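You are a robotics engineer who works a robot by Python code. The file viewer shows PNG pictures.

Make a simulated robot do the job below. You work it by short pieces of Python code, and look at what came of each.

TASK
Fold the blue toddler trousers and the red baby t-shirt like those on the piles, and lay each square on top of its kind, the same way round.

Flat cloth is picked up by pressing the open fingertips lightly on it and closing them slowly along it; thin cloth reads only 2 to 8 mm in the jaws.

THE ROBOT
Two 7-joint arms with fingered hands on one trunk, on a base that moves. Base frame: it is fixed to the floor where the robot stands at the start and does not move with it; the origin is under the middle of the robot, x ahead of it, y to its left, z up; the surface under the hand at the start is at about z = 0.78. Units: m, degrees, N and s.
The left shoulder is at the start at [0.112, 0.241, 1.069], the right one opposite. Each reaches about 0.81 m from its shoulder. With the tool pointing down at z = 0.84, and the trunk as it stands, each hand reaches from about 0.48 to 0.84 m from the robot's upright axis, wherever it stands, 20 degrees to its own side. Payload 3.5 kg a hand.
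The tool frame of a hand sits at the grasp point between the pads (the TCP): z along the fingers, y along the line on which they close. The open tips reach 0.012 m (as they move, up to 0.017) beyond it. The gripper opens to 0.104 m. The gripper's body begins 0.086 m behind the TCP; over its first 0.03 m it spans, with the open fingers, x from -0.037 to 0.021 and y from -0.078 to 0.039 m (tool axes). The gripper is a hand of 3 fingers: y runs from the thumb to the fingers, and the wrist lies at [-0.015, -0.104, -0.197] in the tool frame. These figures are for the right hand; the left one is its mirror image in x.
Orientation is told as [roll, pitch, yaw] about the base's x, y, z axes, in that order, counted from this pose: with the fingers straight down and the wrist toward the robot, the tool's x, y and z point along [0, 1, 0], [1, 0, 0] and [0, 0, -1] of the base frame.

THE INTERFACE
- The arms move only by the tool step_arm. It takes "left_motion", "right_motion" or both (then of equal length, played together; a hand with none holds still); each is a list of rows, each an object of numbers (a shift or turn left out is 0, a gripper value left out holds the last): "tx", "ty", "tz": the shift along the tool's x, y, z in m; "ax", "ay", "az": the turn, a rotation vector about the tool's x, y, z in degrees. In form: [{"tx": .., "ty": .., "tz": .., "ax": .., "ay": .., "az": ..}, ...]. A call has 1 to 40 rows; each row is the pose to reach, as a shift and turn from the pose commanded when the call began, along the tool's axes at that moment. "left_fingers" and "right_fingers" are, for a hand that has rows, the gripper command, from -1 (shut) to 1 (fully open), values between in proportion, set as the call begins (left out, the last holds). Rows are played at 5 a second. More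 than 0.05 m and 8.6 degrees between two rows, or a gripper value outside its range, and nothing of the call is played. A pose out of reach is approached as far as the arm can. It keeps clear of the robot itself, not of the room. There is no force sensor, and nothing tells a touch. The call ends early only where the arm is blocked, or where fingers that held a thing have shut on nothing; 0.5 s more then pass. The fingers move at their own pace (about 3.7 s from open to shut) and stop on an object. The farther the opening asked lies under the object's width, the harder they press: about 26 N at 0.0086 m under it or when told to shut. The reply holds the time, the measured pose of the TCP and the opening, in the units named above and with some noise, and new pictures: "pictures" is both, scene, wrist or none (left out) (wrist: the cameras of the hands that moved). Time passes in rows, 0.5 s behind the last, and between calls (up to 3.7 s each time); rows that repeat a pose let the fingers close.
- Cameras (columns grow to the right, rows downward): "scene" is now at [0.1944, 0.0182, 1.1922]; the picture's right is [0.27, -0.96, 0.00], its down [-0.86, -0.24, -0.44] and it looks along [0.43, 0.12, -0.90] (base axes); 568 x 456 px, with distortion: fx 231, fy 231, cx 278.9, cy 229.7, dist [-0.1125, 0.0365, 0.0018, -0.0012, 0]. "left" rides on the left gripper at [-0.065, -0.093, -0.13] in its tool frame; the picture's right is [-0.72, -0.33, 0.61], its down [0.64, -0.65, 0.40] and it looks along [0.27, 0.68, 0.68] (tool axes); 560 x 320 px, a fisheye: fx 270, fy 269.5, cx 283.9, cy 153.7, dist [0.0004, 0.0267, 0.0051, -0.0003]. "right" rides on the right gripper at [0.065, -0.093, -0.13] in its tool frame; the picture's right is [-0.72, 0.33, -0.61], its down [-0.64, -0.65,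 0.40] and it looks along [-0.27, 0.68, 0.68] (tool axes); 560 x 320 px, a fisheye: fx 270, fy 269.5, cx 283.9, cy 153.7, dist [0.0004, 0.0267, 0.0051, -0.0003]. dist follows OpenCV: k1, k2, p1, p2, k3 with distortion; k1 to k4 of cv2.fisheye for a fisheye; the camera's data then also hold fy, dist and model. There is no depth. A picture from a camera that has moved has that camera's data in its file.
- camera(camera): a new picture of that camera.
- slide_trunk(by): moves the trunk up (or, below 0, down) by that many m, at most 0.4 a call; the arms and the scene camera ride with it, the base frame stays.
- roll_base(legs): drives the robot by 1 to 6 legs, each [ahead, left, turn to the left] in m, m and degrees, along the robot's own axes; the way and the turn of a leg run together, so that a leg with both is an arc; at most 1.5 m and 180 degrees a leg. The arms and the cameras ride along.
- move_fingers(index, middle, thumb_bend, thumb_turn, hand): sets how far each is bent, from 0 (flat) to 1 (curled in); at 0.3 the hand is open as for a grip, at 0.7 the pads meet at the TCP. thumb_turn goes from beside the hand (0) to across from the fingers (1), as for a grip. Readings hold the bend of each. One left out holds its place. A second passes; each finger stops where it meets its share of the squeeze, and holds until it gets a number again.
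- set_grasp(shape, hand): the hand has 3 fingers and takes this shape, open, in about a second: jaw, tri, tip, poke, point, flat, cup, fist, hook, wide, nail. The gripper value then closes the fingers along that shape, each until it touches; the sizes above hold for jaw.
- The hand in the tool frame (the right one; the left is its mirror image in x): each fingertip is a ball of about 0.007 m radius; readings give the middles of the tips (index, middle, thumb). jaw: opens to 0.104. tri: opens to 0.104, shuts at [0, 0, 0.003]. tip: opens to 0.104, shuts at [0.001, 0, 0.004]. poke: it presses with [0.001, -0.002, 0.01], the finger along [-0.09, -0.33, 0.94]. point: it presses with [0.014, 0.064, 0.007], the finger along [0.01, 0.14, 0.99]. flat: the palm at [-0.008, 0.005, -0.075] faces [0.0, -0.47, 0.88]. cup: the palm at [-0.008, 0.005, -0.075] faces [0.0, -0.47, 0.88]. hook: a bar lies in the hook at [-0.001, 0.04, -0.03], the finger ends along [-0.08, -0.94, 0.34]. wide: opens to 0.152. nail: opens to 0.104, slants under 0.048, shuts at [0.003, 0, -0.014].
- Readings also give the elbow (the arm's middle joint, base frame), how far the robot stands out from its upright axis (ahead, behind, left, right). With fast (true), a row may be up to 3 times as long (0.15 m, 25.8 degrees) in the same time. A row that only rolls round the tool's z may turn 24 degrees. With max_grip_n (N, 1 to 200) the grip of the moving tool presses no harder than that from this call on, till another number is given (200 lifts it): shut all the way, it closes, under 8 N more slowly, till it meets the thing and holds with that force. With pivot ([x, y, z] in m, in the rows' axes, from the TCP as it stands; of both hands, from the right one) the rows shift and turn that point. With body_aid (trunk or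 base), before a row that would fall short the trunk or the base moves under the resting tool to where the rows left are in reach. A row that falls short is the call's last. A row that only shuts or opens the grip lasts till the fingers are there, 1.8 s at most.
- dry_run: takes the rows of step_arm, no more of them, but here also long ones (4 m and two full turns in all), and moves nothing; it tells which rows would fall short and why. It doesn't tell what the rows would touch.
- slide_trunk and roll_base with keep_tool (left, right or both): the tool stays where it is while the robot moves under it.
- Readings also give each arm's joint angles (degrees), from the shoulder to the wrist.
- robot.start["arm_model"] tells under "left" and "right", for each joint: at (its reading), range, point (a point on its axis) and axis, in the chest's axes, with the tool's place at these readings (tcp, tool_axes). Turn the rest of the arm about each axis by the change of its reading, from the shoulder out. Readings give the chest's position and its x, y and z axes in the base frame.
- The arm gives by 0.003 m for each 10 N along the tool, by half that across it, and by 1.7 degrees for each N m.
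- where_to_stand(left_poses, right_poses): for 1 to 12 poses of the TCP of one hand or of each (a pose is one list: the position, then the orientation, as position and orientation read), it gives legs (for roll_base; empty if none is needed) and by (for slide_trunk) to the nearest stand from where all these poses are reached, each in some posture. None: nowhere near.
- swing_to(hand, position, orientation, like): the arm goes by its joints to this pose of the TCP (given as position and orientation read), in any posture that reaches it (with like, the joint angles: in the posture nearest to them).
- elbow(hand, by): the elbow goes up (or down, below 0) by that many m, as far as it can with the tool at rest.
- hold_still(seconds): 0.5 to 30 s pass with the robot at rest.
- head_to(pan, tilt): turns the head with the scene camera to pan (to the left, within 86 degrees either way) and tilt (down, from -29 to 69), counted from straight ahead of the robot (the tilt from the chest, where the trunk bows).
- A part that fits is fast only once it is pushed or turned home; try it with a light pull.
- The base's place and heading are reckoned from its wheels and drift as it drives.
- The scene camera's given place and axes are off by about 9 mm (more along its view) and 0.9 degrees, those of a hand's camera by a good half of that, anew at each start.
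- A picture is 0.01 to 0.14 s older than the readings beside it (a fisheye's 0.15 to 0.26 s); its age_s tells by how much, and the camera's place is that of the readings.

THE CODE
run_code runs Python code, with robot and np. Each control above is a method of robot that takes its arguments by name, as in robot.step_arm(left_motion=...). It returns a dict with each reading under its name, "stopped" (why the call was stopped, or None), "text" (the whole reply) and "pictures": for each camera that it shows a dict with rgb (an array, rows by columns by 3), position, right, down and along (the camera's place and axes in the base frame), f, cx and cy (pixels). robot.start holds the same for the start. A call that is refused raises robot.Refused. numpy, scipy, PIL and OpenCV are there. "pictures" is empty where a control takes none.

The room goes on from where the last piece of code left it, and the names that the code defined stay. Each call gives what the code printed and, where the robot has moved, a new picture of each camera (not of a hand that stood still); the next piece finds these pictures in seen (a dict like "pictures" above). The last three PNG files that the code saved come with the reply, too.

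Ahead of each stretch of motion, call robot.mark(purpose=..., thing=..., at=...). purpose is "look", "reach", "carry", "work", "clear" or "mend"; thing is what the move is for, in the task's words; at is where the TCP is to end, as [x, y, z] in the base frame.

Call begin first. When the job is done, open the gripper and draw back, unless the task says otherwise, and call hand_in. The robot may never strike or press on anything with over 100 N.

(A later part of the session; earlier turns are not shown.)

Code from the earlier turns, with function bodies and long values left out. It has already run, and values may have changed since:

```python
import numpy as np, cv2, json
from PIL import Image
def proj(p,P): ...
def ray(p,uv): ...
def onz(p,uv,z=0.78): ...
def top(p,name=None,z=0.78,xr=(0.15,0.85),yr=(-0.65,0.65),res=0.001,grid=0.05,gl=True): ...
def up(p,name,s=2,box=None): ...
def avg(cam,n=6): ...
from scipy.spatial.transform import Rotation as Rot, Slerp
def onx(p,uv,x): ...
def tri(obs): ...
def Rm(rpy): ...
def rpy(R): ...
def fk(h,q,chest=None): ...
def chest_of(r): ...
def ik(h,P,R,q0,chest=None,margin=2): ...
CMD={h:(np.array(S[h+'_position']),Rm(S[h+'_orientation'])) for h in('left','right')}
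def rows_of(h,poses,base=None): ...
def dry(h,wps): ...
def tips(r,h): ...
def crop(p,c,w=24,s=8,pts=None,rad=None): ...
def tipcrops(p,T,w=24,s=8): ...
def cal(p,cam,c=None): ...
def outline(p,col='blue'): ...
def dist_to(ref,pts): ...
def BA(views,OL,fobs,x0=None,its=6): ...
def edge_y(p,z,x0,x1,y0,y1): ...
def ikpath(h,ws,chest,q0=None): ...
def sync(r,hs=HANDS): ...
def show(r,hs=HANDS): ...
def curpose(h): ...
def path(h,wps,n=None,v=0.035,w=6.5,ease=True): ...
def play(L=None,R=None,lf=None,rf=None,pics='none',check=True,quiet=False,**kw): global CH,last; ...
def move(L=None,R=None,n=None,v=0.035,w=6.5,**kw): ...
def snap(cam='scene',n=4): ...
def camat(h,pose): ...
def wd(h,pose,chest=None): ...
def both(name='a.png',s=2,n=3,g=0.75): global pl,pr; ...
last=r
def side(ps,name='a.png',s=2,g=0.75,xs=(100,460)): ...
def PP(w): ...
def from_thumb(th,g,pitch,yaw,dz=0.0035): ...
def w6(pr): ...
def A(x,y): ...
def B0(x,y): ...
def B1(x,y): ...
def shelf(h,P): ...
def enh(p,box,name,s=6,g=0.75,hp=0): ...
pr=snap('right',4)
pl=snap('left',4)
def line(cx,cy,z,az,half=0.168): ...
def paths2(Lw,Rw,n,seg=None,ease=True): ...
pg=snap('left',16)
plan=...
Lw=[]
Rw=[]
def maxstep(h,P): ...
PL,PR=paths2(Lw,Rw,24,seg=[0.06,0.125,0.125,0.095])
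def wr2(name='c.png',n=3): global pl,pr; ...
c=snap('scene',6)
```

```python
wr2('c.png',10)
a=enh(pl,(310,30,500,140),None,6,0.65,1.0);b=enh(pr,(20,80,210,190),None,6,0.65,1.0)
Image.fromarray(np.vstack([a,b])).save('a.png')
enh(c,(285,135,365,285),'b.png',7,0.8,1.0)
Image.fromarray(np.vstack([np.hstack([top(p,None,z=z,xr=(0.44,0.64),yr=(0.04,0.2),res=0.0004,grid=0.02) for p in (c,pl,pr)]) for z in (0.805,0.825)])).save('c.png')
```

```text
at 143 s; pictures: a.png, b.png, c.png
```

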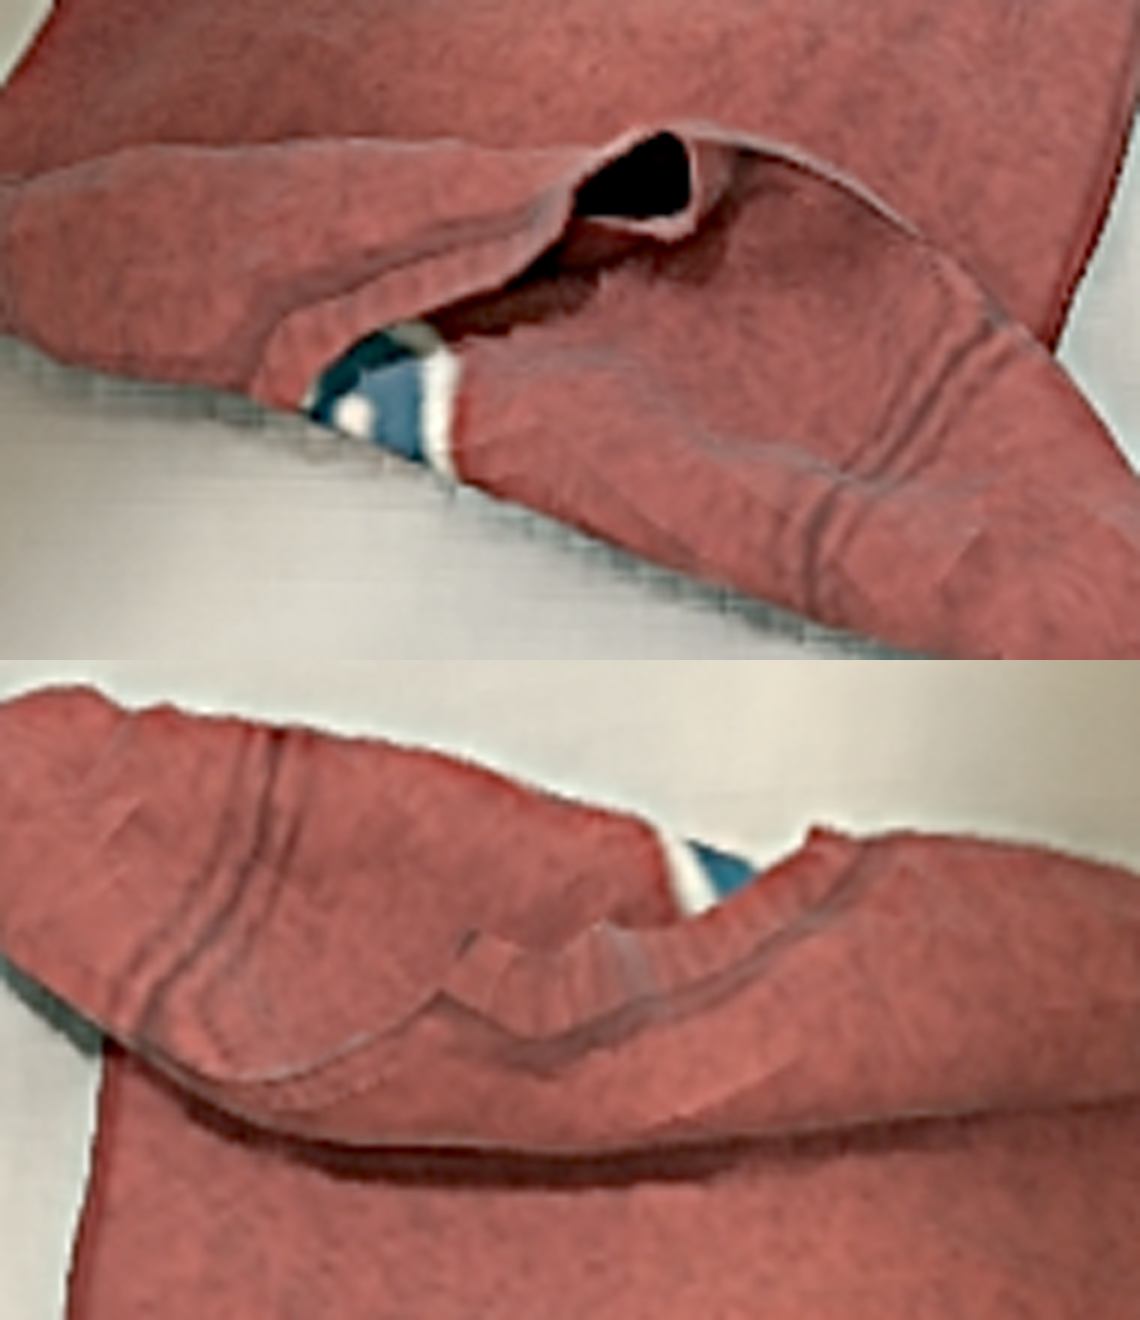

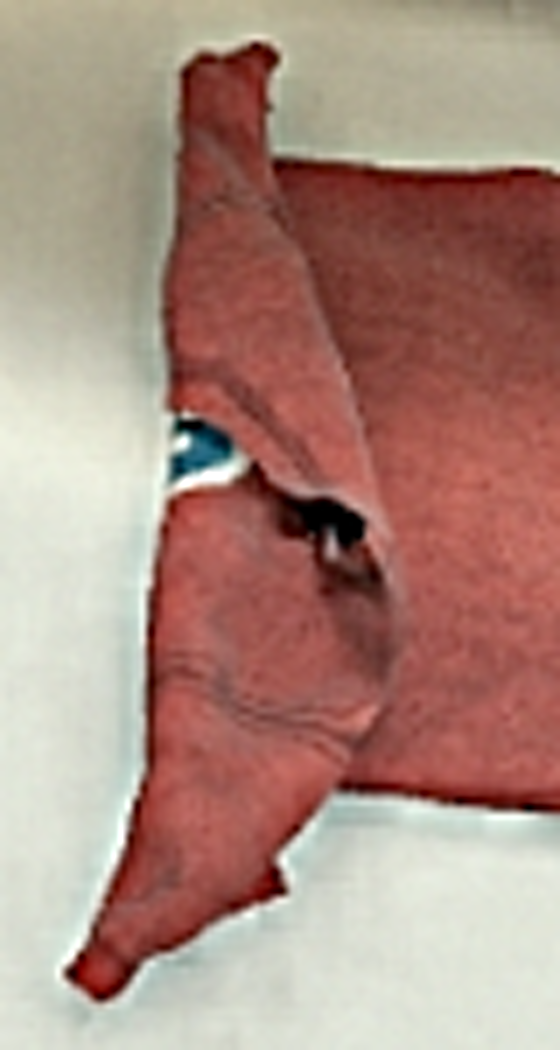

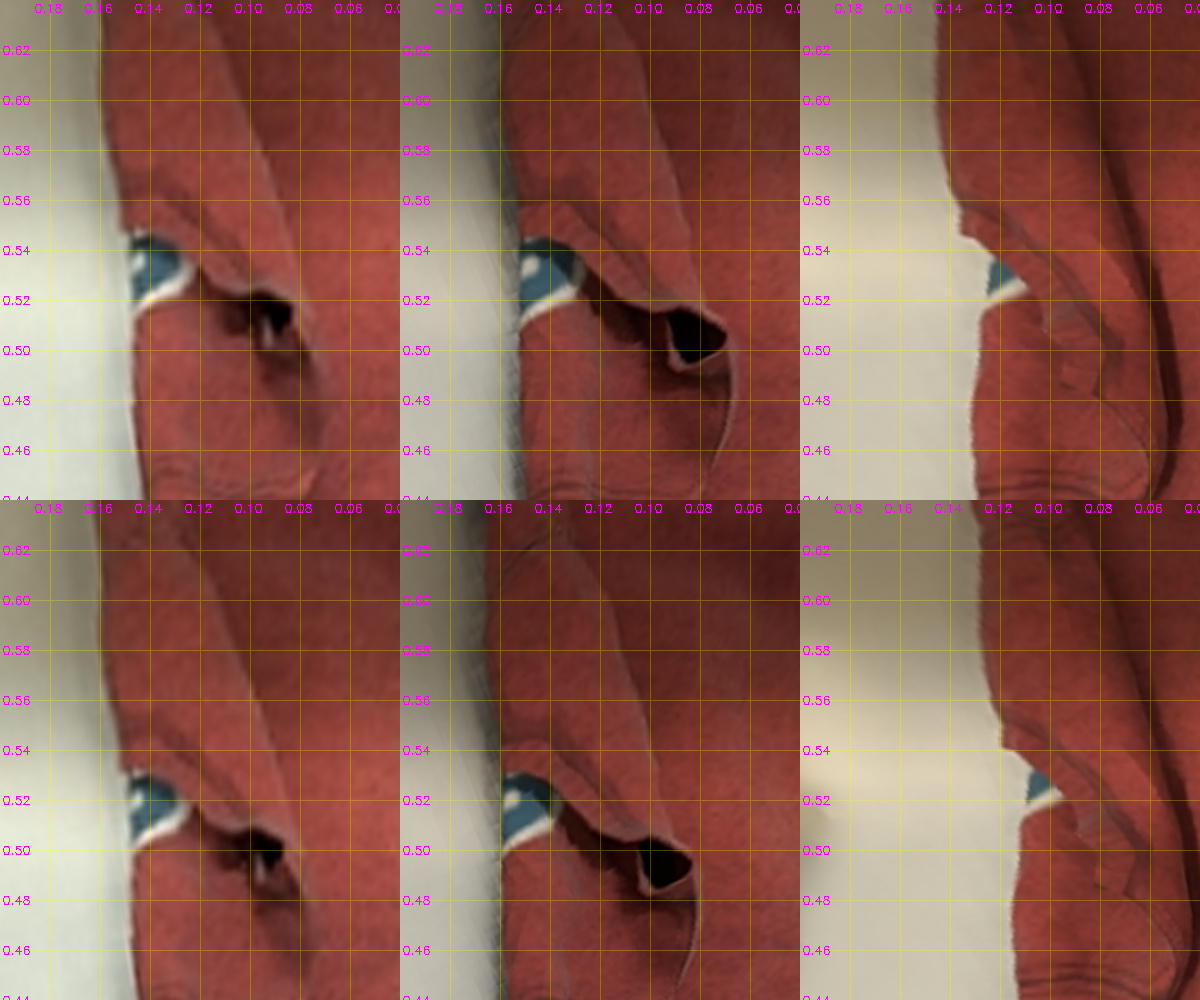

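```python
print(tri([(pl,(310+692/6-.4,30+232/6-.4)),(pr,(20+473/6-.4,80+(930-660)/6-.4)),(c,(285+332/7-.4,135+555/7-.4))]))
print(tri([(pl,(310+300/6-.4,30+408/6-.4)),(pr,(20+812/6-.4,80+(828-660)/6-.4))]))
robot.mark(purpose='reach',thing='collar of the red baby t-shirt',at=[0.508,0.092,0.807])
r=move(L=[[0.50,0.14,0.875,0,0,-62],[0.508,0.092,0.842,0,-2,-72]],lf=-0.15)
pl=snap('left',4);side([pl],xs=(160,520),s=3)
```

```text
(array([0.48917025, 0.0932498 , 0.81424487]), [array([-1.2, -2.1]), array([ 3.4, -2.2]), array([0.1, 2.7])])
(array([0.55135697, 0.14632978, 0.79287646]), [array([1.4, 0.4]), array([ 1.3, -0.5])])
t 145.5 stopped None
  left [0.5084, 0.0916, 0.8414] [0.1, -2.1, -72.1] w 0.0427 bend [0.53, 0.53, 0.54, 1.0] err [ 0.4 -0.4 -0.6]
     tips [[0.5111, 0.0621, 0.838], [0.5273, 0.0671, 0.8377], [0.4992, 0.12, 0.8369]] q [107.0, 21.2, -106.1, 103.9, 79.2, -36.6, 16.5]
at 145 s; pictures: scene, left, a.png
```

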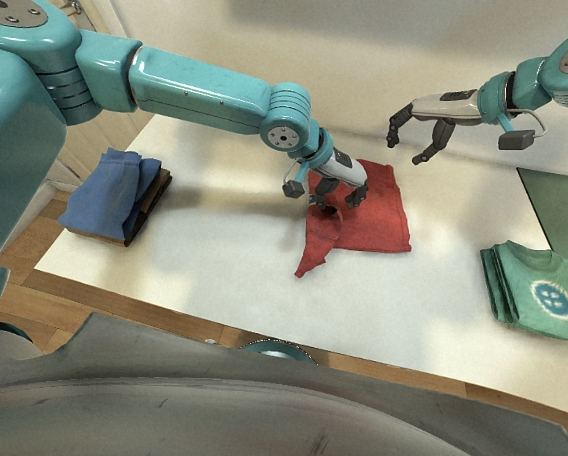

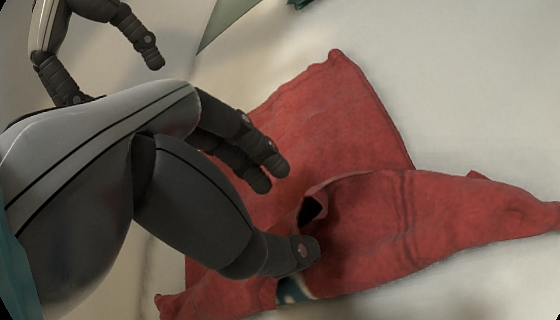

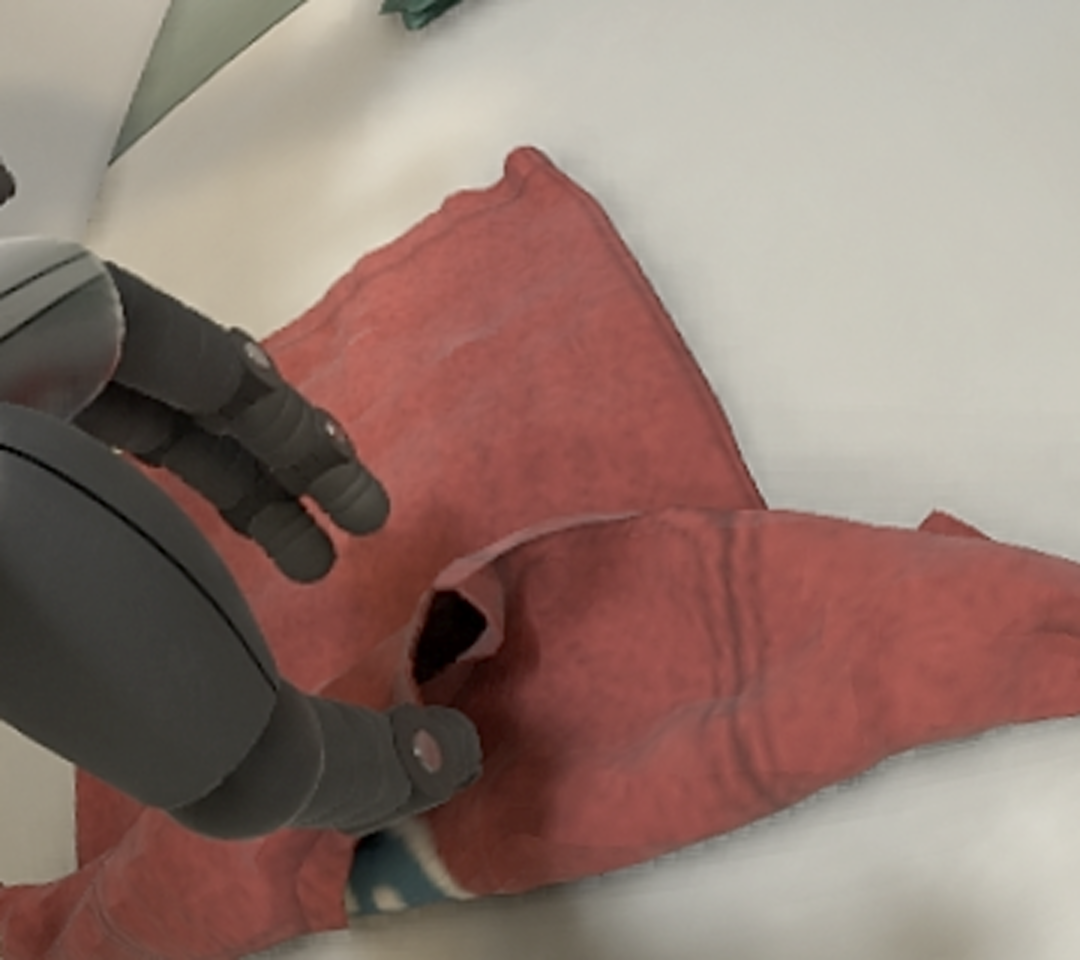

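```python
r=move(L=[[0.501,0.091,0.808,0,-2,-72]],n=4)
r=play(L=[CMD['left']]*7,lf=-1)
p1=snap('left',1)
robot.mark(purpose='work',thing='unfold the collar part of the red baby t-shirt',at=[0.497,0.25,0.815])
r=move(L=[[0.50,0.115,0.845,0,-8,-72],[0.499,0.165,0.86,0,-16,-72],[0.498,0.22,0.84,0,-24,-72],[0.497,0.248,0.812,0,-28,-72]],n=13)
p2=snap('left',2);side([p1,p2],xs=(160,560),s=1.8)
c=snap('scene',3);top(c,'b.png',z=0.79,xr=(0.30,0.80),yr=(-0.2,0.32),res=0.0005)
```

```text
t 146.7 stopped None
  left [0.5017, 0.0911, 0.8076] [0.1, -2.2, -72.0] w 0.0427 bend [0.53, 0.53, 0.54, 1.0] err [ 0.7  0.1 -0.4]
     tips [[0.5045, 0.0616, 0.8043], [0.5206, 0.0666, 0.8039], [0.4925, 0.1195, 0.8031]] q [102.8, 20.7, -107.7, 103.7, 72.2, -34.9, 20.0]
t 150.0 stopped None
  left [0.5017, 0.0911, 0.8077] [0.1, -2.2, -72.0] w 0.0 bend [0.69, 0.71, 0.7, 1.0] err [ 0.7  0.1 -0.3]
     tips [[0.4957, 0.085, 0.8026], [0.5121, 0.0929, 0.8033], [0.501, 0.0991, 0.803]] q [102.8, 20.7, -107.7, 103.7, 72.2, -34.9, 19.9]
t 154.3 stopped None
  left [0.4969, 0.2478, 0.8117] [0.0, -27.9, -72.1] w 0.0 bend [0.69, 0.71, 0.7, 1.0] err [-0.1 -0.2 -0.3]
     tips [[0.4914, 0.24, 0.8089], [0.5079, 0.2479, 0.8083], [0.4971, 0.2531, 0.8041]] q [76.7, 61.6, -89.5, 114.7, 122.5, -18.1, -59.7]
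at 154 s; pictures: scene, left, a.png, b.png
```

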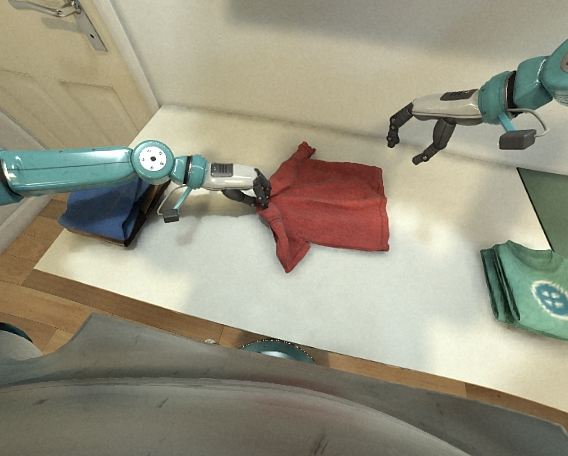

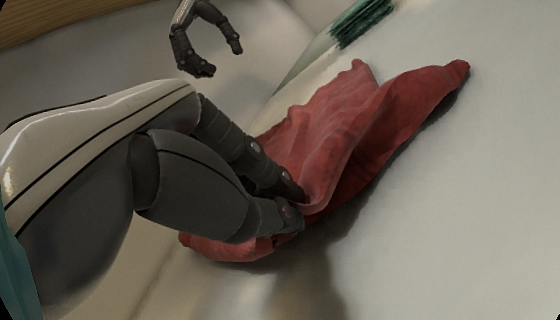

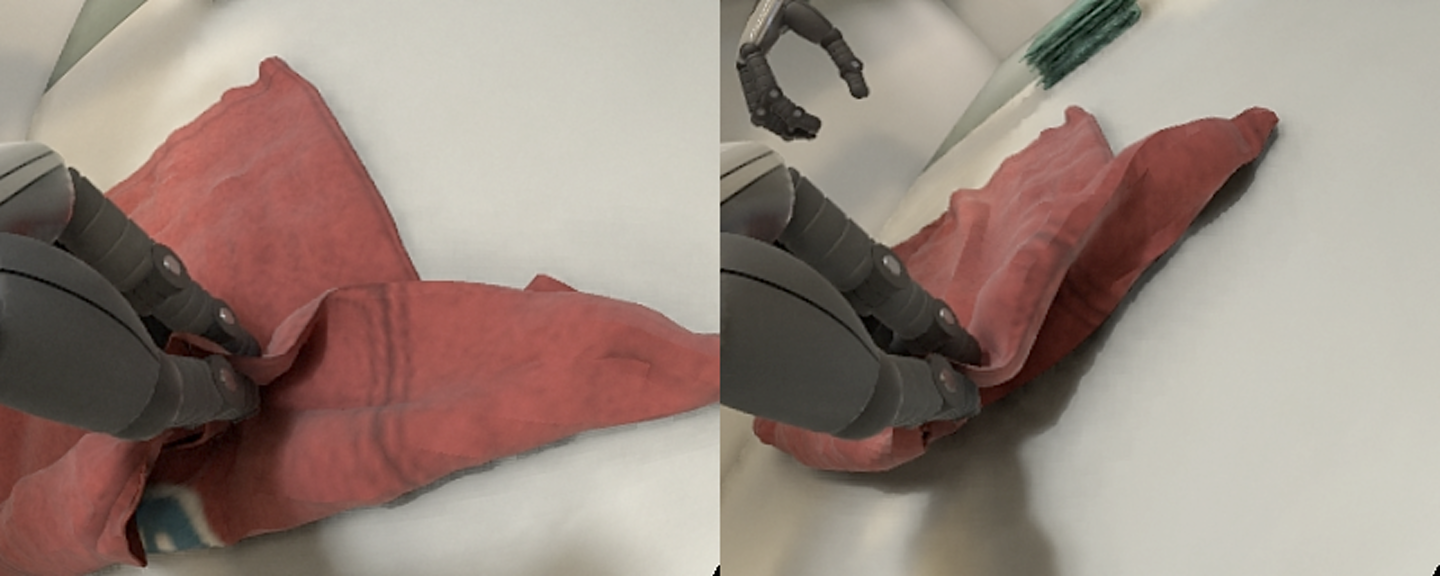

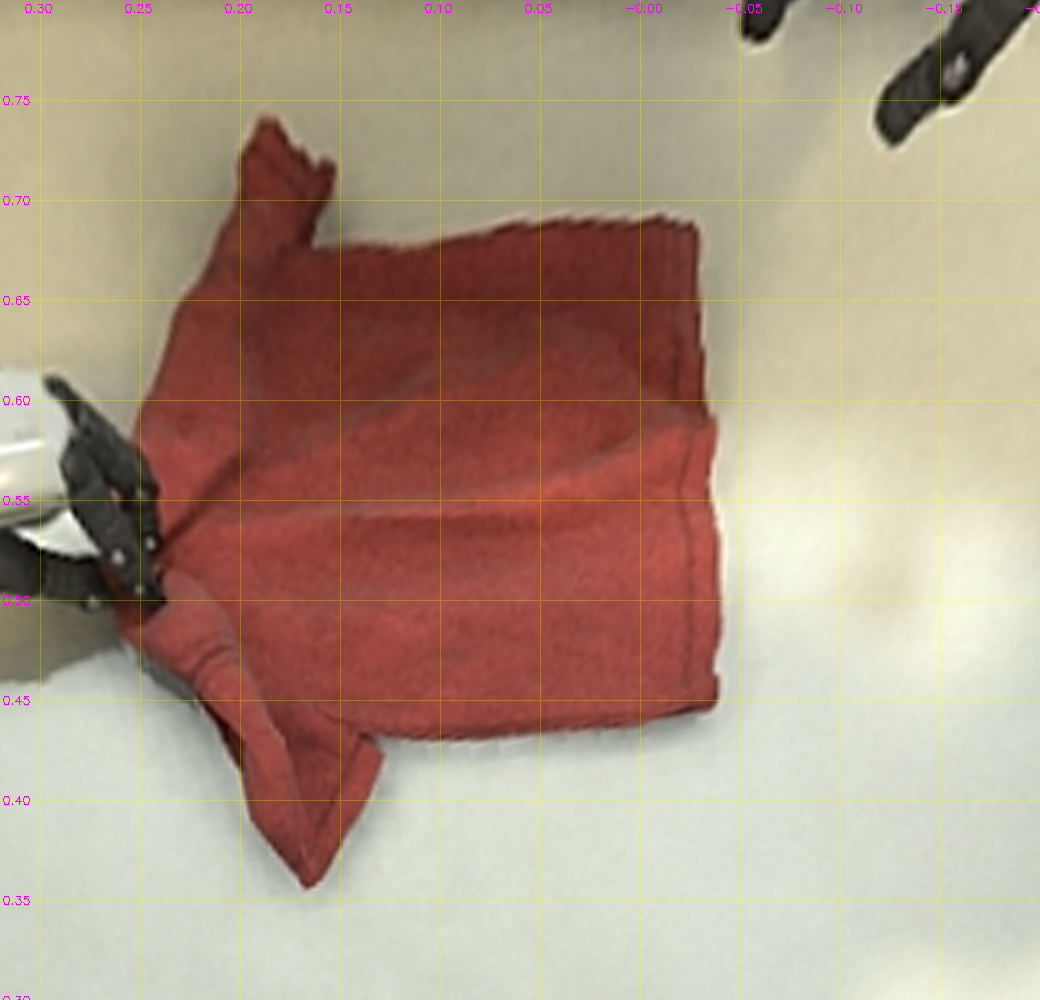

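```python
robot.mark(purpose='clear',thing='red baby t-shirt',at=[0.47,0.31,0.88])
r=move(L=[[0.494,0.280,0.809,0,-16,-72]],n=7,lf=-0.22)
r=move(L=[[0.49,0.305,0.84,0,-8,-68],[0.49,0.32,0.90,0,5,-50]],n=6)
c=snap('scene',6);top(c,'a.png',z=0.79,xr=(0.30,0.80),yr=(-0.12,0.36),res=0.0005)
wr2('c.png',6)
```

```text
t 156.2 stopped None
  left [0.494, 0.2797, 0.8086] [-0.1, -16.1, -72.0] w 0.0409 bend [0.55, 0.54, 0.54, 1.0] err [ 0.  -0.3 -0.4]
     tips [[0.4976, 0.2521, 0.8129], [0.5134, 0.2564, 0.8127], [0.4859, 0.304, 0.7984]] q [92.9, 62.6, -103.0, 116.3, 107.6, -23.7, -39.3]
t 157.9 stopped None
  left [0.4905, 0.32, 0.8999] [0.1, 4.9, -49.8] w 0.0409 bend [0.55, 0.54, 0.54, 1.0] err [ 0.5  0.  -0.1]
     tips [[0.5041, 0.296, 0.8941], [0.5171, 0.3061, 0.8936], [0.4726, 0.3409, 0.8995]] q [117.9, 61.2, -105.2, 126.3, 85.0, -53.2, 17.7]
at 158 s; pictures: scene, left, a.png, c.png
```

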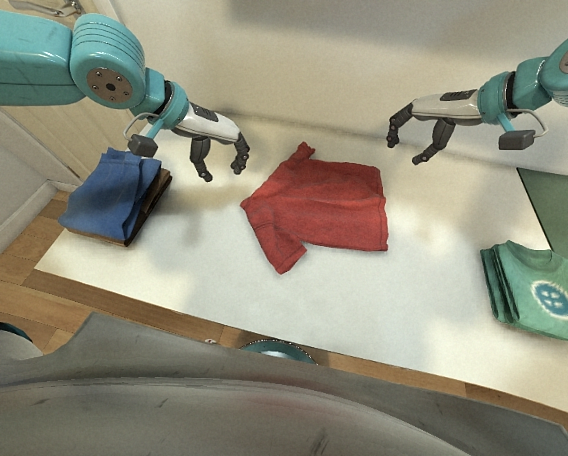

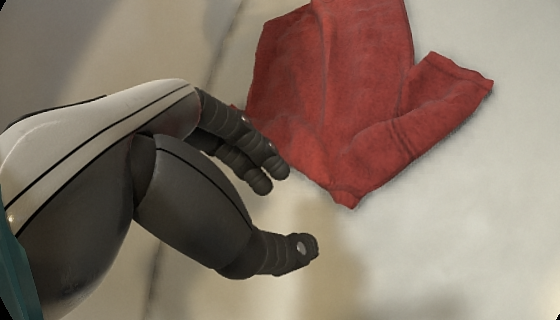

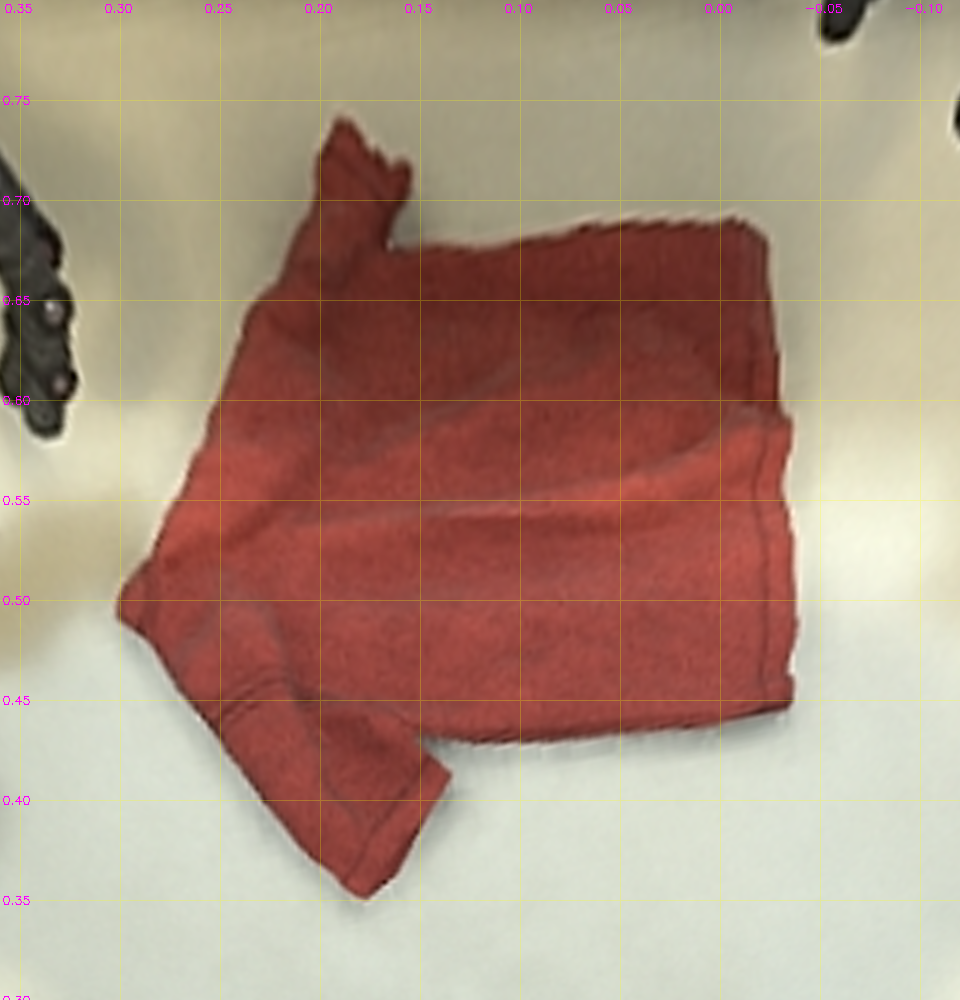

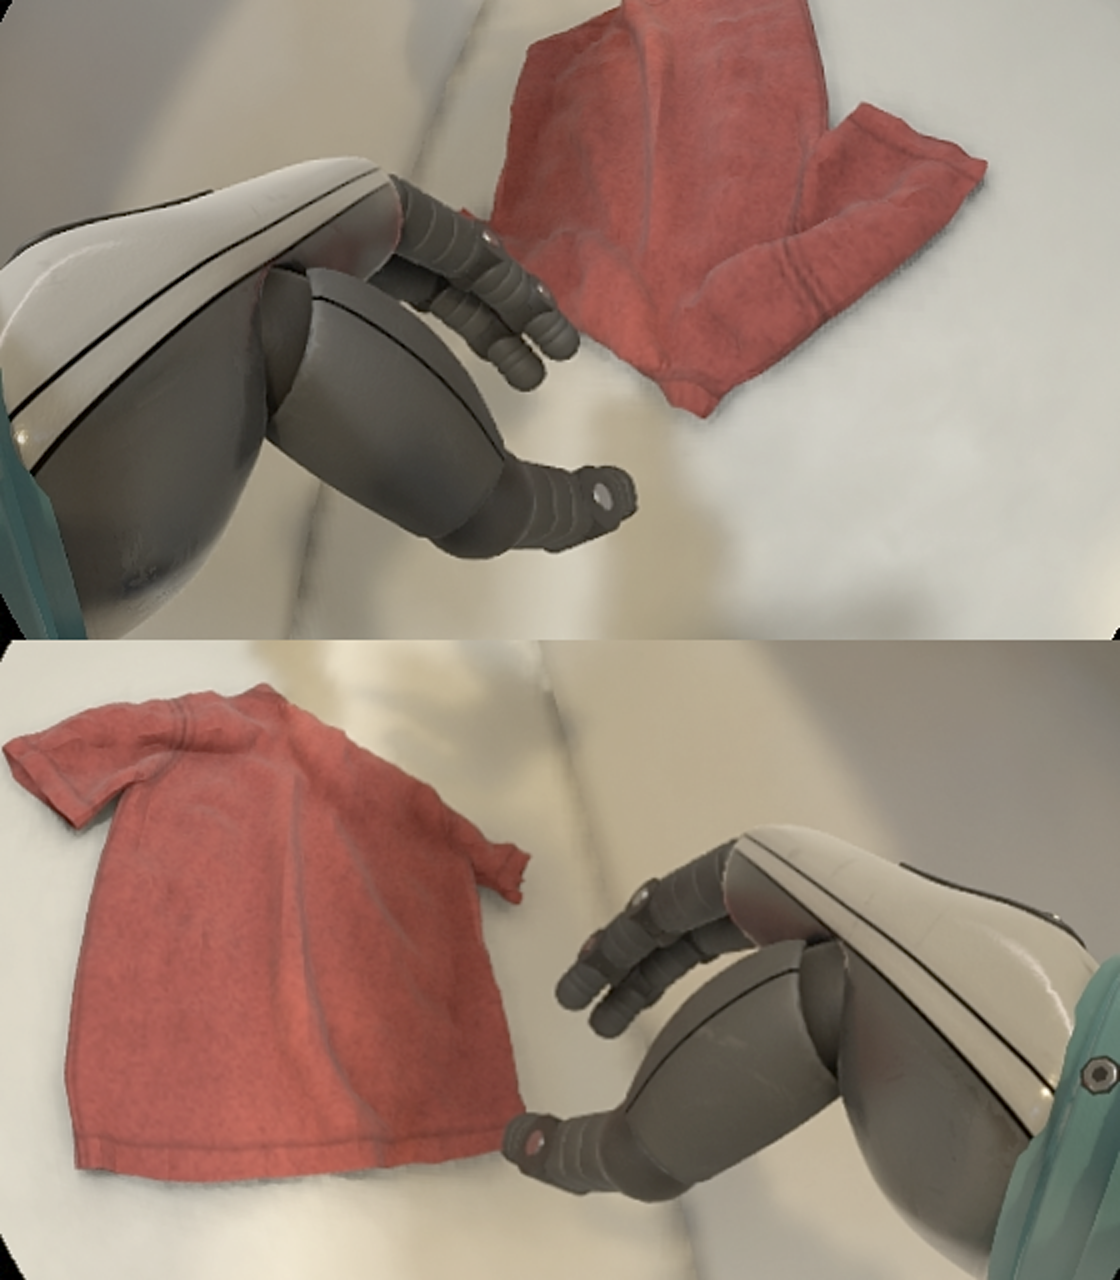

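```python
robot.mark(purpose='reach',thing='tucked shoulder of the red baby t-shirt',at=[0.60,0.24,0.795])
r=move(L=[[0.56,0.275,0.875,0,0,-62],[0.602,0.243,0.835,0,-3,-68]])
pl=snap('left',8);side([pl],xs=(160,520),s=3)
top(pl,'b.png',z=0.795,xr=(0.46,0.76),yr=(0.1,0.34),res=0.0004,grid=0.02)
c=snap('scene',8);enh(c,(225,130,345,285),'c.png',7,0.8,1.0)
```

```text
t 159.7 stopped None
  left [0.6027, 0.2429, 0.8343] [0.1, -2.7, -67.9] w 0.0409 bend [0.55, 0.54, 0.54, 1.0] err [ 0.7 -0.1 -0.7]
     tips [[0.6084, 0.2154, 0.8321], [0.6238, 0.2209, 0.8318], [0.5923, 0.2681, 0.8303]] q [101.1, 39.6, -99.7, 91.3, 103.3, -41.4, -23.9]
at 160 s; pictures: scene, left, a.png, b.png, c.png
```

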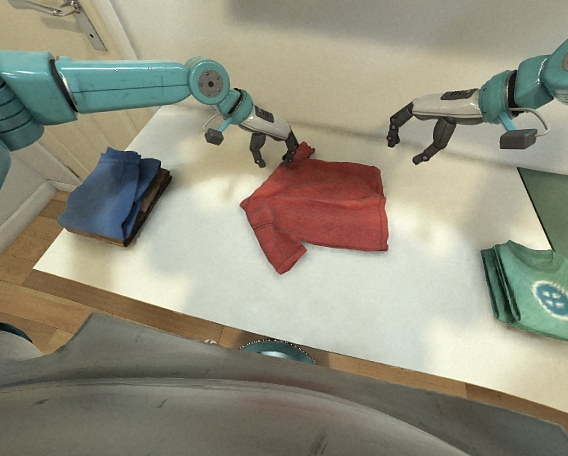

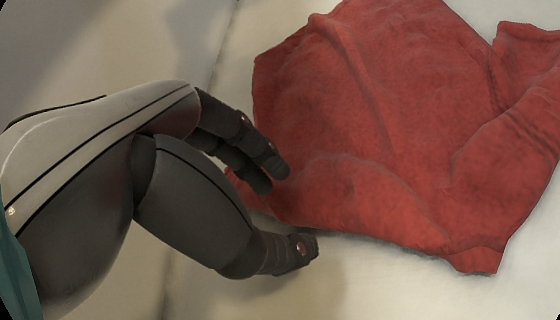

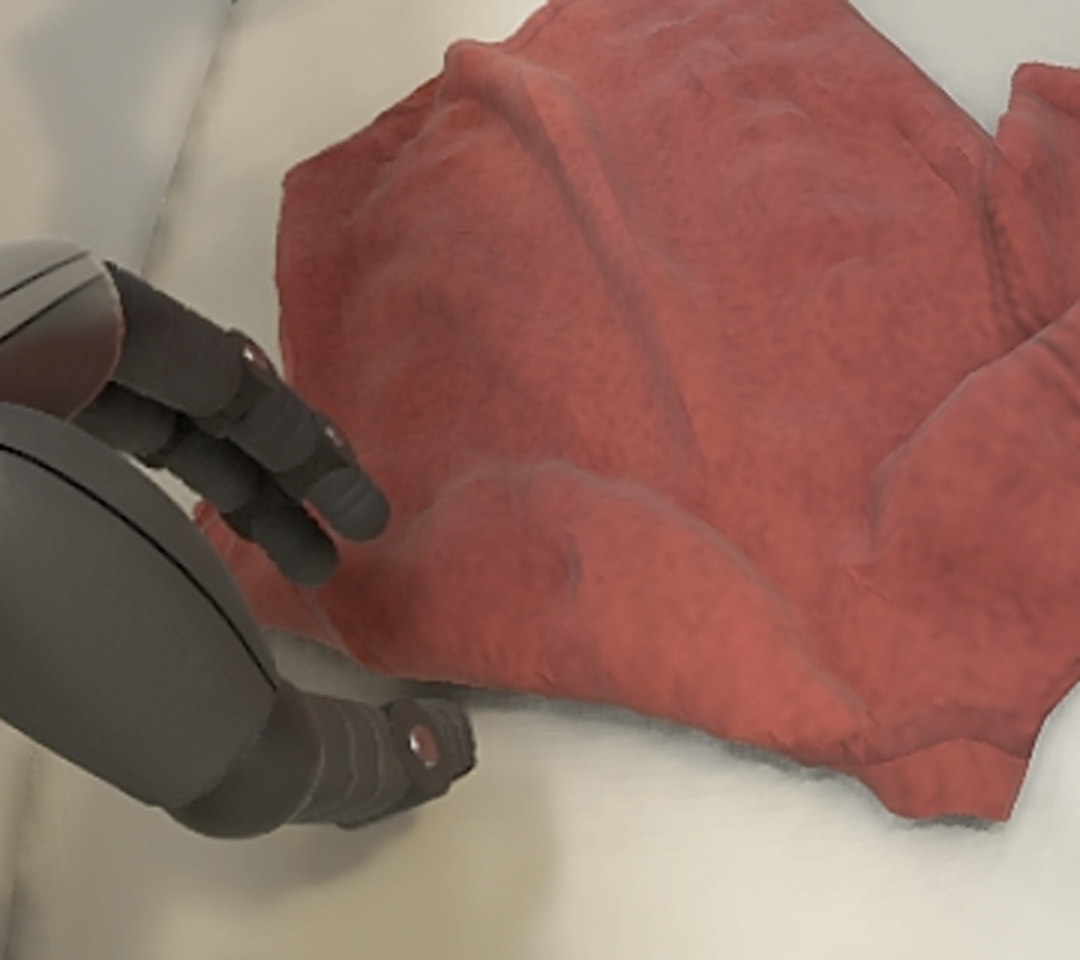

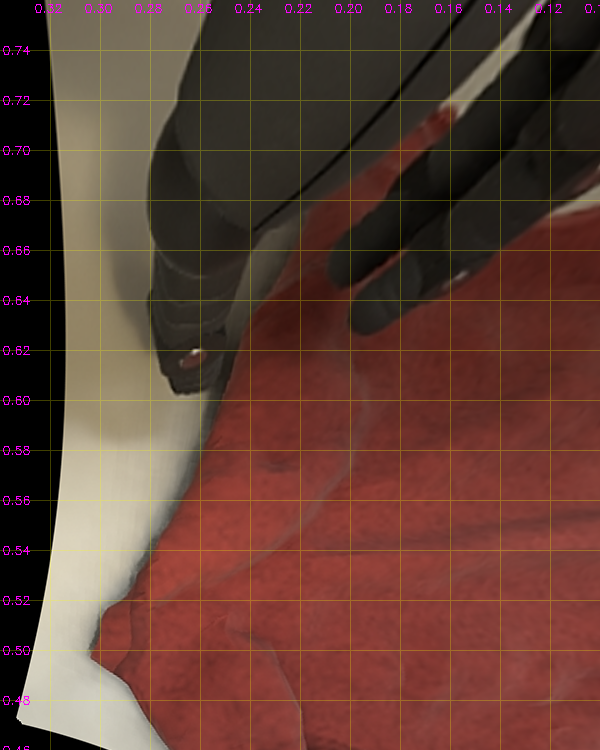

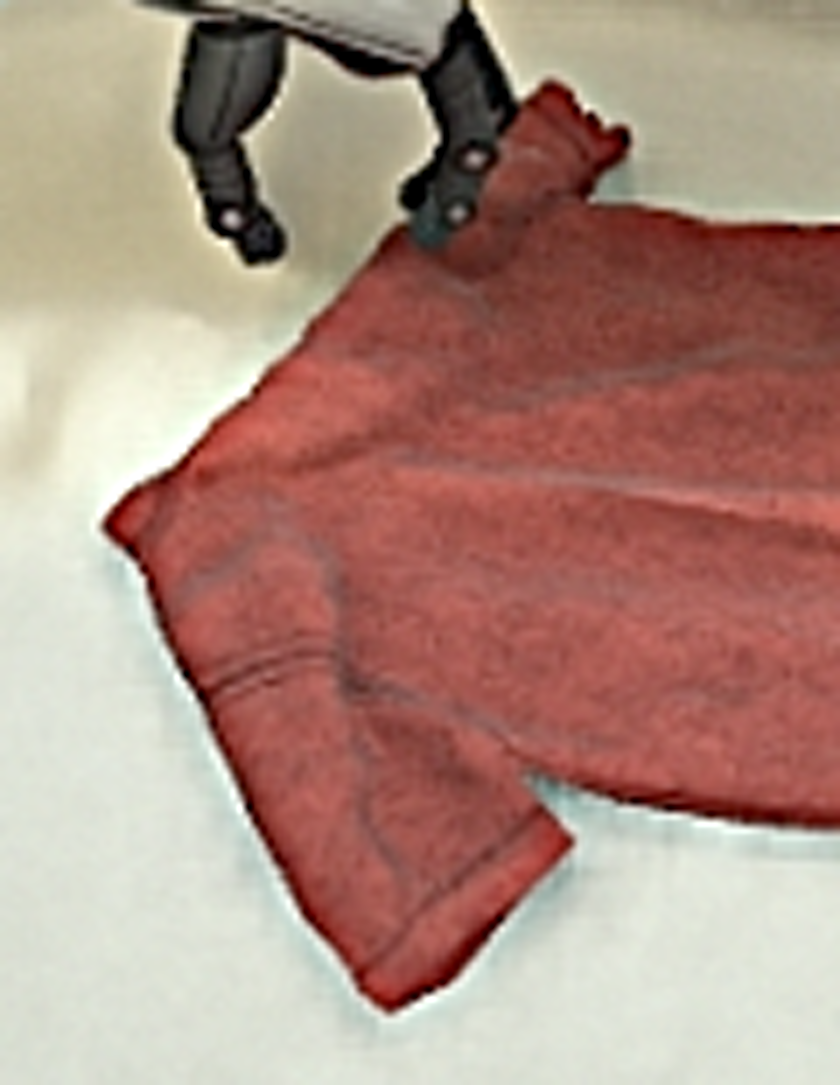

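```python
r=move(L=[[0.590,0.259,0.805,0,-2,-68],[0.590,0.259,0.7935,0,-2,-68]],n=5)
r=play(L=path('left',[[0.597,0.241,0.7922,0,-2,-68]],n=7,ease=False),lf=-1)
p1=snap('left',1)
robot.mark(purpose='work',thing='free the tucked shoulder of the red baby t-shirt',at=[0.60,0.235,0.858])
r=move(L=[[0.598,0.238,0.83,0,15,-68],[0.60,0.232,0.858,0,38,-68]],n=8)
p2=snap('left',2);side([p1,p2],xs=(160,560),s=1.8)
c=snap('scene',3);enh(c,(215,115,365,285),'c.png',6,0.8,0.7)
```

```text
t 161.2 stopped None
  left [0.5906, 0.2591, 0.7947] [-0.1, -2.3, -67.8] w 0.0409 bend [0.55, 0.54, 0.54, 1.0] err [0.6 0.1 1.2]
     tips [[0.5951, 0.2318, 0.7931], [0.6118, 0.2371, 0.7919], [0.5801, 0.2843, 0.7909]] q [97.9, 41.7, -102.5, 92.4, 102.2, -37.3, -26.1]
t 163.3 stopped None
  left [0.5979, 0.2406, 0.7949] [0.0, -2.2, -67.7] w 0.0 bend [0.69, 0.71, 0.7, 1.0] err [ 0.9 -0.4  2.7]
     tips [[0.5938, 0.2353, 0.7915], [0.6091, 0.2421, 0.7908], [0.5951, 0.249, 0.7911]] q [97.9, 38.3, -102.2, 90.1, 101.0, -37.3, -24.0]
t 165.3 stopped None
  left [0.5997, 0.2314, 0.8582] [-0.2, 38.2, -68.0] w 0.0 bend [0.7, 0.71, 0.72, 1.0] err [-0.3 -0.6  0.2]
     tips [[0.5931, 0.2289, 0.853], [0.6109, 0.2361, 0.8528], [0.6004, 0.2347, 0.86]] q [111.2, 7.5, -109.6, 61.0, 106.1, -79.1, -17.4]
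at 165 s; pictures: scene, left, a.png, c.png
```

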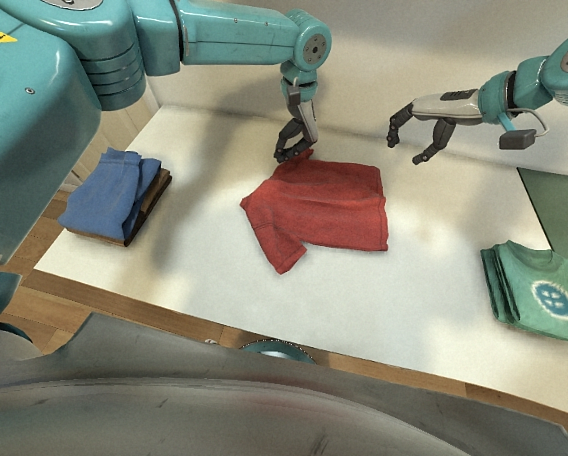

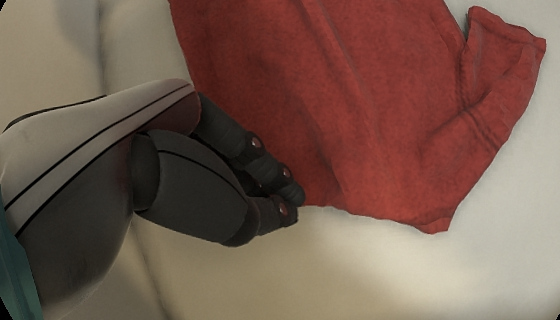

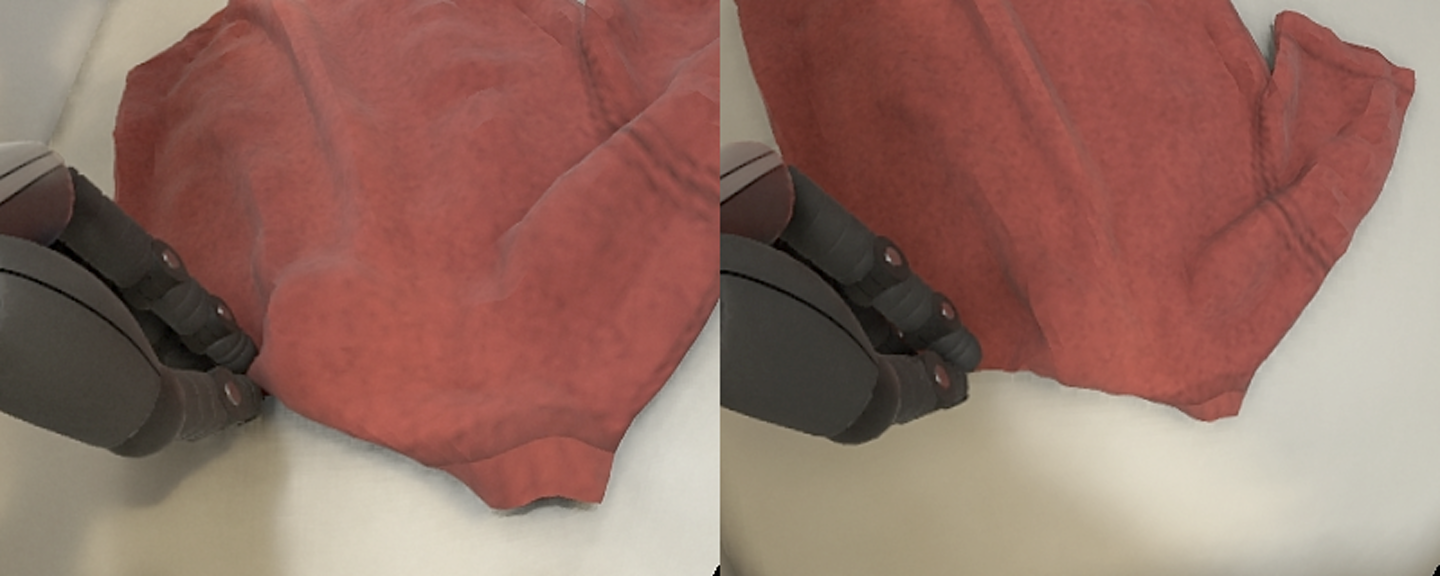

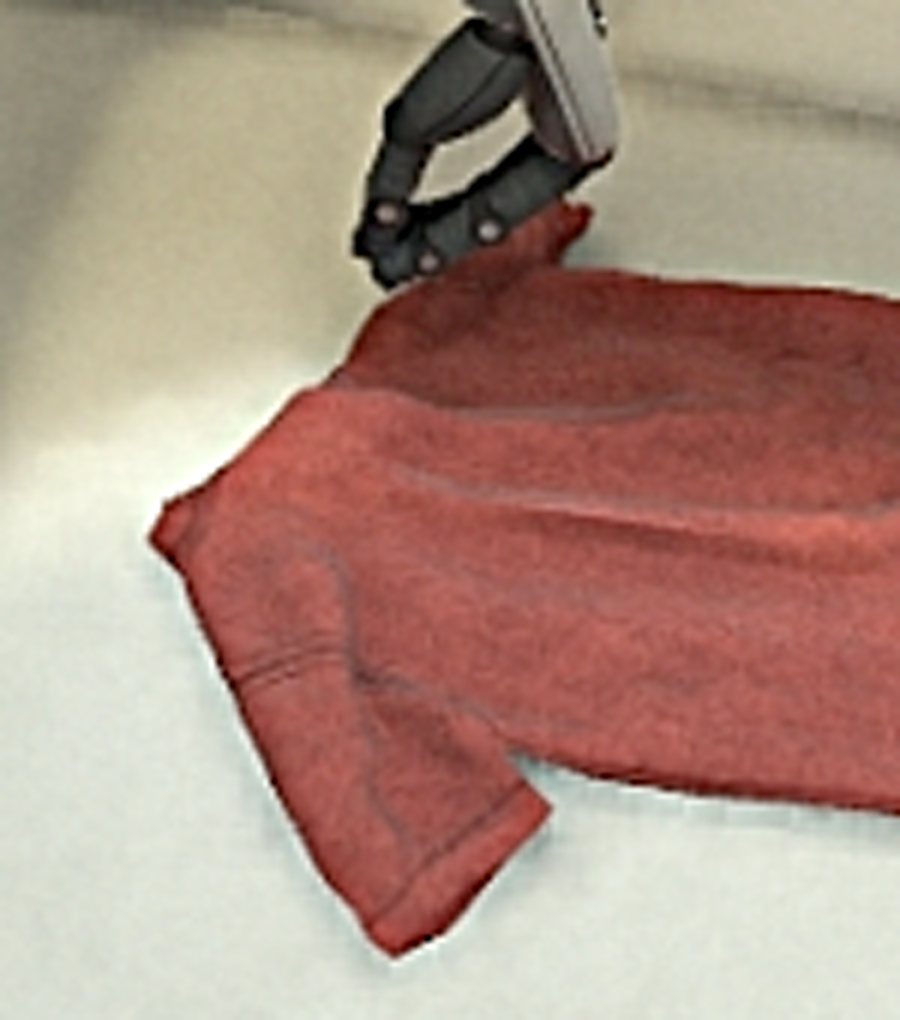

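```python
robot.mark(purpose='reach',thing='far sleeve and hem corner of the red baby t-shirt',at=[0.72,0.172,0.795])
Lw=[[0.66,0.205,0.865,0,15,-45],[0.718,0.173,0.835,0,-2,-25]]
Rw=[[0.645,-0.01,0.89,0,0,35],[0.678,0.0,0.835,0,0,12]]
PL,PR=paths2(Lw,Rw,13);print(shelf('left',PL),shelf('right',PR),maxstep('left',PL))
r=play(PL,PR,lf=-0.25,rf=-0.35)
both('a.png',n=6)
a=top(pl,None,z=0.79,xr=(0.56,0.78),yr=(0.08,0.30),res=0.0004,grid=0.02)
b=top(pr,None,z=0.788,xr=(0.56,0.78),yr=(-0.06,0.22),res=0.0004,grid=0.02)
Image.fromarray((255*(np.hstack([a,b])/255.)**0.7).astype(np.uint8)).save('b.png')
```

```text
0.03 0.063 (np.float64(0.016), np.float64(7.3))
right hand would fall short: row 6, 7, 8, 9, 10, 11, 12, 13 (row 6: joint 3, 7 at its end (1 is at the shoulder); short by 0.014 m and 5.0 degrees; another posture of the arm reaches the last pose; with body_aid the robot looks for a place from which the rows are in reach)
left fingertips at the last pose, as now bent (base frame): [[0.718, 0.165, 0.831], [0.727, 0.182, 0.831], [0.716, 0.176, 0.834]]
right fingertips at the last pose, as now bent (base frame): [[0.704, 0.012, 0.83], [0.708, -0.005, 0.83], [0.651, -0.005, 0.831]]
Traceback (most recent call last):
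  File "code70", line 6, in <module>
    r=play(PL,PR,lf=-0.25,rf=-0.35)
  File "code13", line 33, in play
    if 'fall short' in t: print(t);raise RuntimeError('dry run short')
                                   ^^^^^^^^^^^^^^^^^^^^^^^^^^^^^^^^^^^
RuntimeError: dry run short
at 165 s; pictures: scene
```

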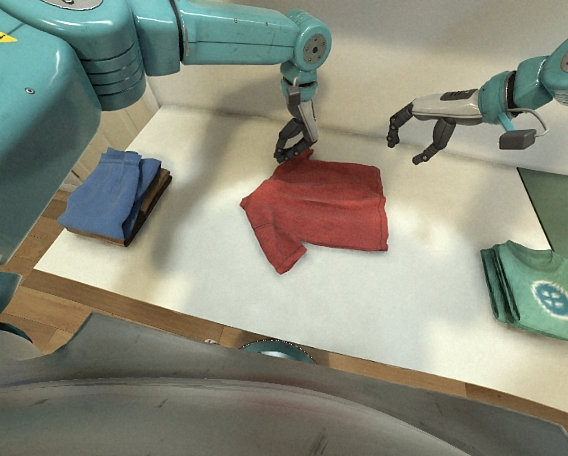

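```python
q0=np.array(last['right_joint angles']);tgt=[0.665,-0.01,0.885,0,0,14]
q1,e,er=ik('right',np.array(tgt[:3]),Rm(tgt[3:]),np.array([108,28,-105,85,50,-55,70.]))
print(q0,q1.round(1),e,er)
for u in np.linspace(0,1,7):
    p,R,pts=fk('right',q0+(q1-q0)*u);print(p.round(3),rpy(R).round(0),pts[3].round(2),shelf('right',[(p,R)]))
```

```text
[ 145.2   35.8 -147.3  101.4  -28.8   20.9  140.4] [ 110.9   37.3 -103.4   93.9   66.6  -55.2   52.7] 5.385410779439264e-05 1.702303931778774e-05
[ 0.6   -0.019  0.93 ] [-0. -5. 55.] [ 0.34 -0.26  1.25] 0.073
[0.639 0.034 0.958] [ -0. -20.  52.] [ 0.35 -0.26  1.23] 0.081
[0.679 0.054 0.982] [ -0. -30.  44.] [ 0.36 -0.26  1.21] 0.085
[0.711 0.047 0.986] [  1. -33.  32.] [ 0.37 -0.26  1.19] 0.054
[0.724 0.025 0.965] [  1. -28.  22.] [ 0.38 -0.26  1.17] 0.037
[0.709 0.003 0.926] [  0. -16.  15.] [ 0.38 -0.26  1.15] 0.043
[ 0.665 -0.01   0.885] [-0. -0. 14.] [ 0.39 -0.26  1.12] 0.075
at 165 s; pictures: none, as the robot has not moved
```

```python
r=robot.swing_to(hand='right',position=tgt[:3],orientation=tgt[3:],like=[float(x) for x in q1]);last=r;CH=chest_of(r);sync(r,['right']);show(r,['right'])
Rw=[[0.673,-0.003,0.855,0,0,13],[0.678,0.0,0.835,0,0,12]]
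PL,PR=paths2(Lw,Rw,13)
r=play(PL,PR,lf=-0.25,rf=-0.35)
both('a.png',n=6)
a=top(pl,None,z=0.79,xr=(0.56,0.78),yr=(0.08,0.30),res=0.0004,grid=0.02)
b=top(pr,None,z=0.788,xr=(0.56,0.78),yr=(-0.06,0.22),res=0.0004,grid=0.02)
Image.fromarray((255*(np.hstack([a,b])/255.)**0.7).astype(np.uint8)).save('b.png')
```

```text
t 167.9 stopped None
  right [0.6649, -0.0104, 0.8854] [0.0, -0.1, 14.0] w 0.0422 bend [0.54, 0.54, 0.54, 1.0] err [0. 0. 0.]
     tips [[0.6906, 0.0024, 0.8817], [0.6947, -0.0147, 0.8815], [0.6383, -0.0164, 0.8822]] q [108.4, 37.8, -99.6, 94.0, 65.3, -57.3, 51.6]
t 170.9 stopped None
  left [0.7182, 0.1728, 0.8349] [0.2, -2.1, -25.0] w 0.0407 bend [0.55, 0.55, 0.53, 1.0] err [ 0.2 -0.2 -0.1]
     tips [[0.7405, 0.156, 0.8313], [0.7474, 0.1715, 0.8318], [0.6927, 0.1839, 0.8308]] q [109.3, 12.0, -115.8, 66.3, 79.4, -37.1, 41.8]
  right [0.6781, 0.0002, 0.8348] [0.0, 0.1, 11.9] w 0.0332 bend [0.57, 0.57, 0.58, 1.0] err [ 0.1  0.2 -0.2]
     tips [[0.7002, 0.0114, 0.8308], [0.7041, -0.0049, 0.8312], [0.6549, -0.0044, 0.8319]] q [102.4, 33.5, -100.7, 88.4, 59.2, -54.2, 55.7]
at 171 s; pictures: scene, right, left, a.png, b.png
```

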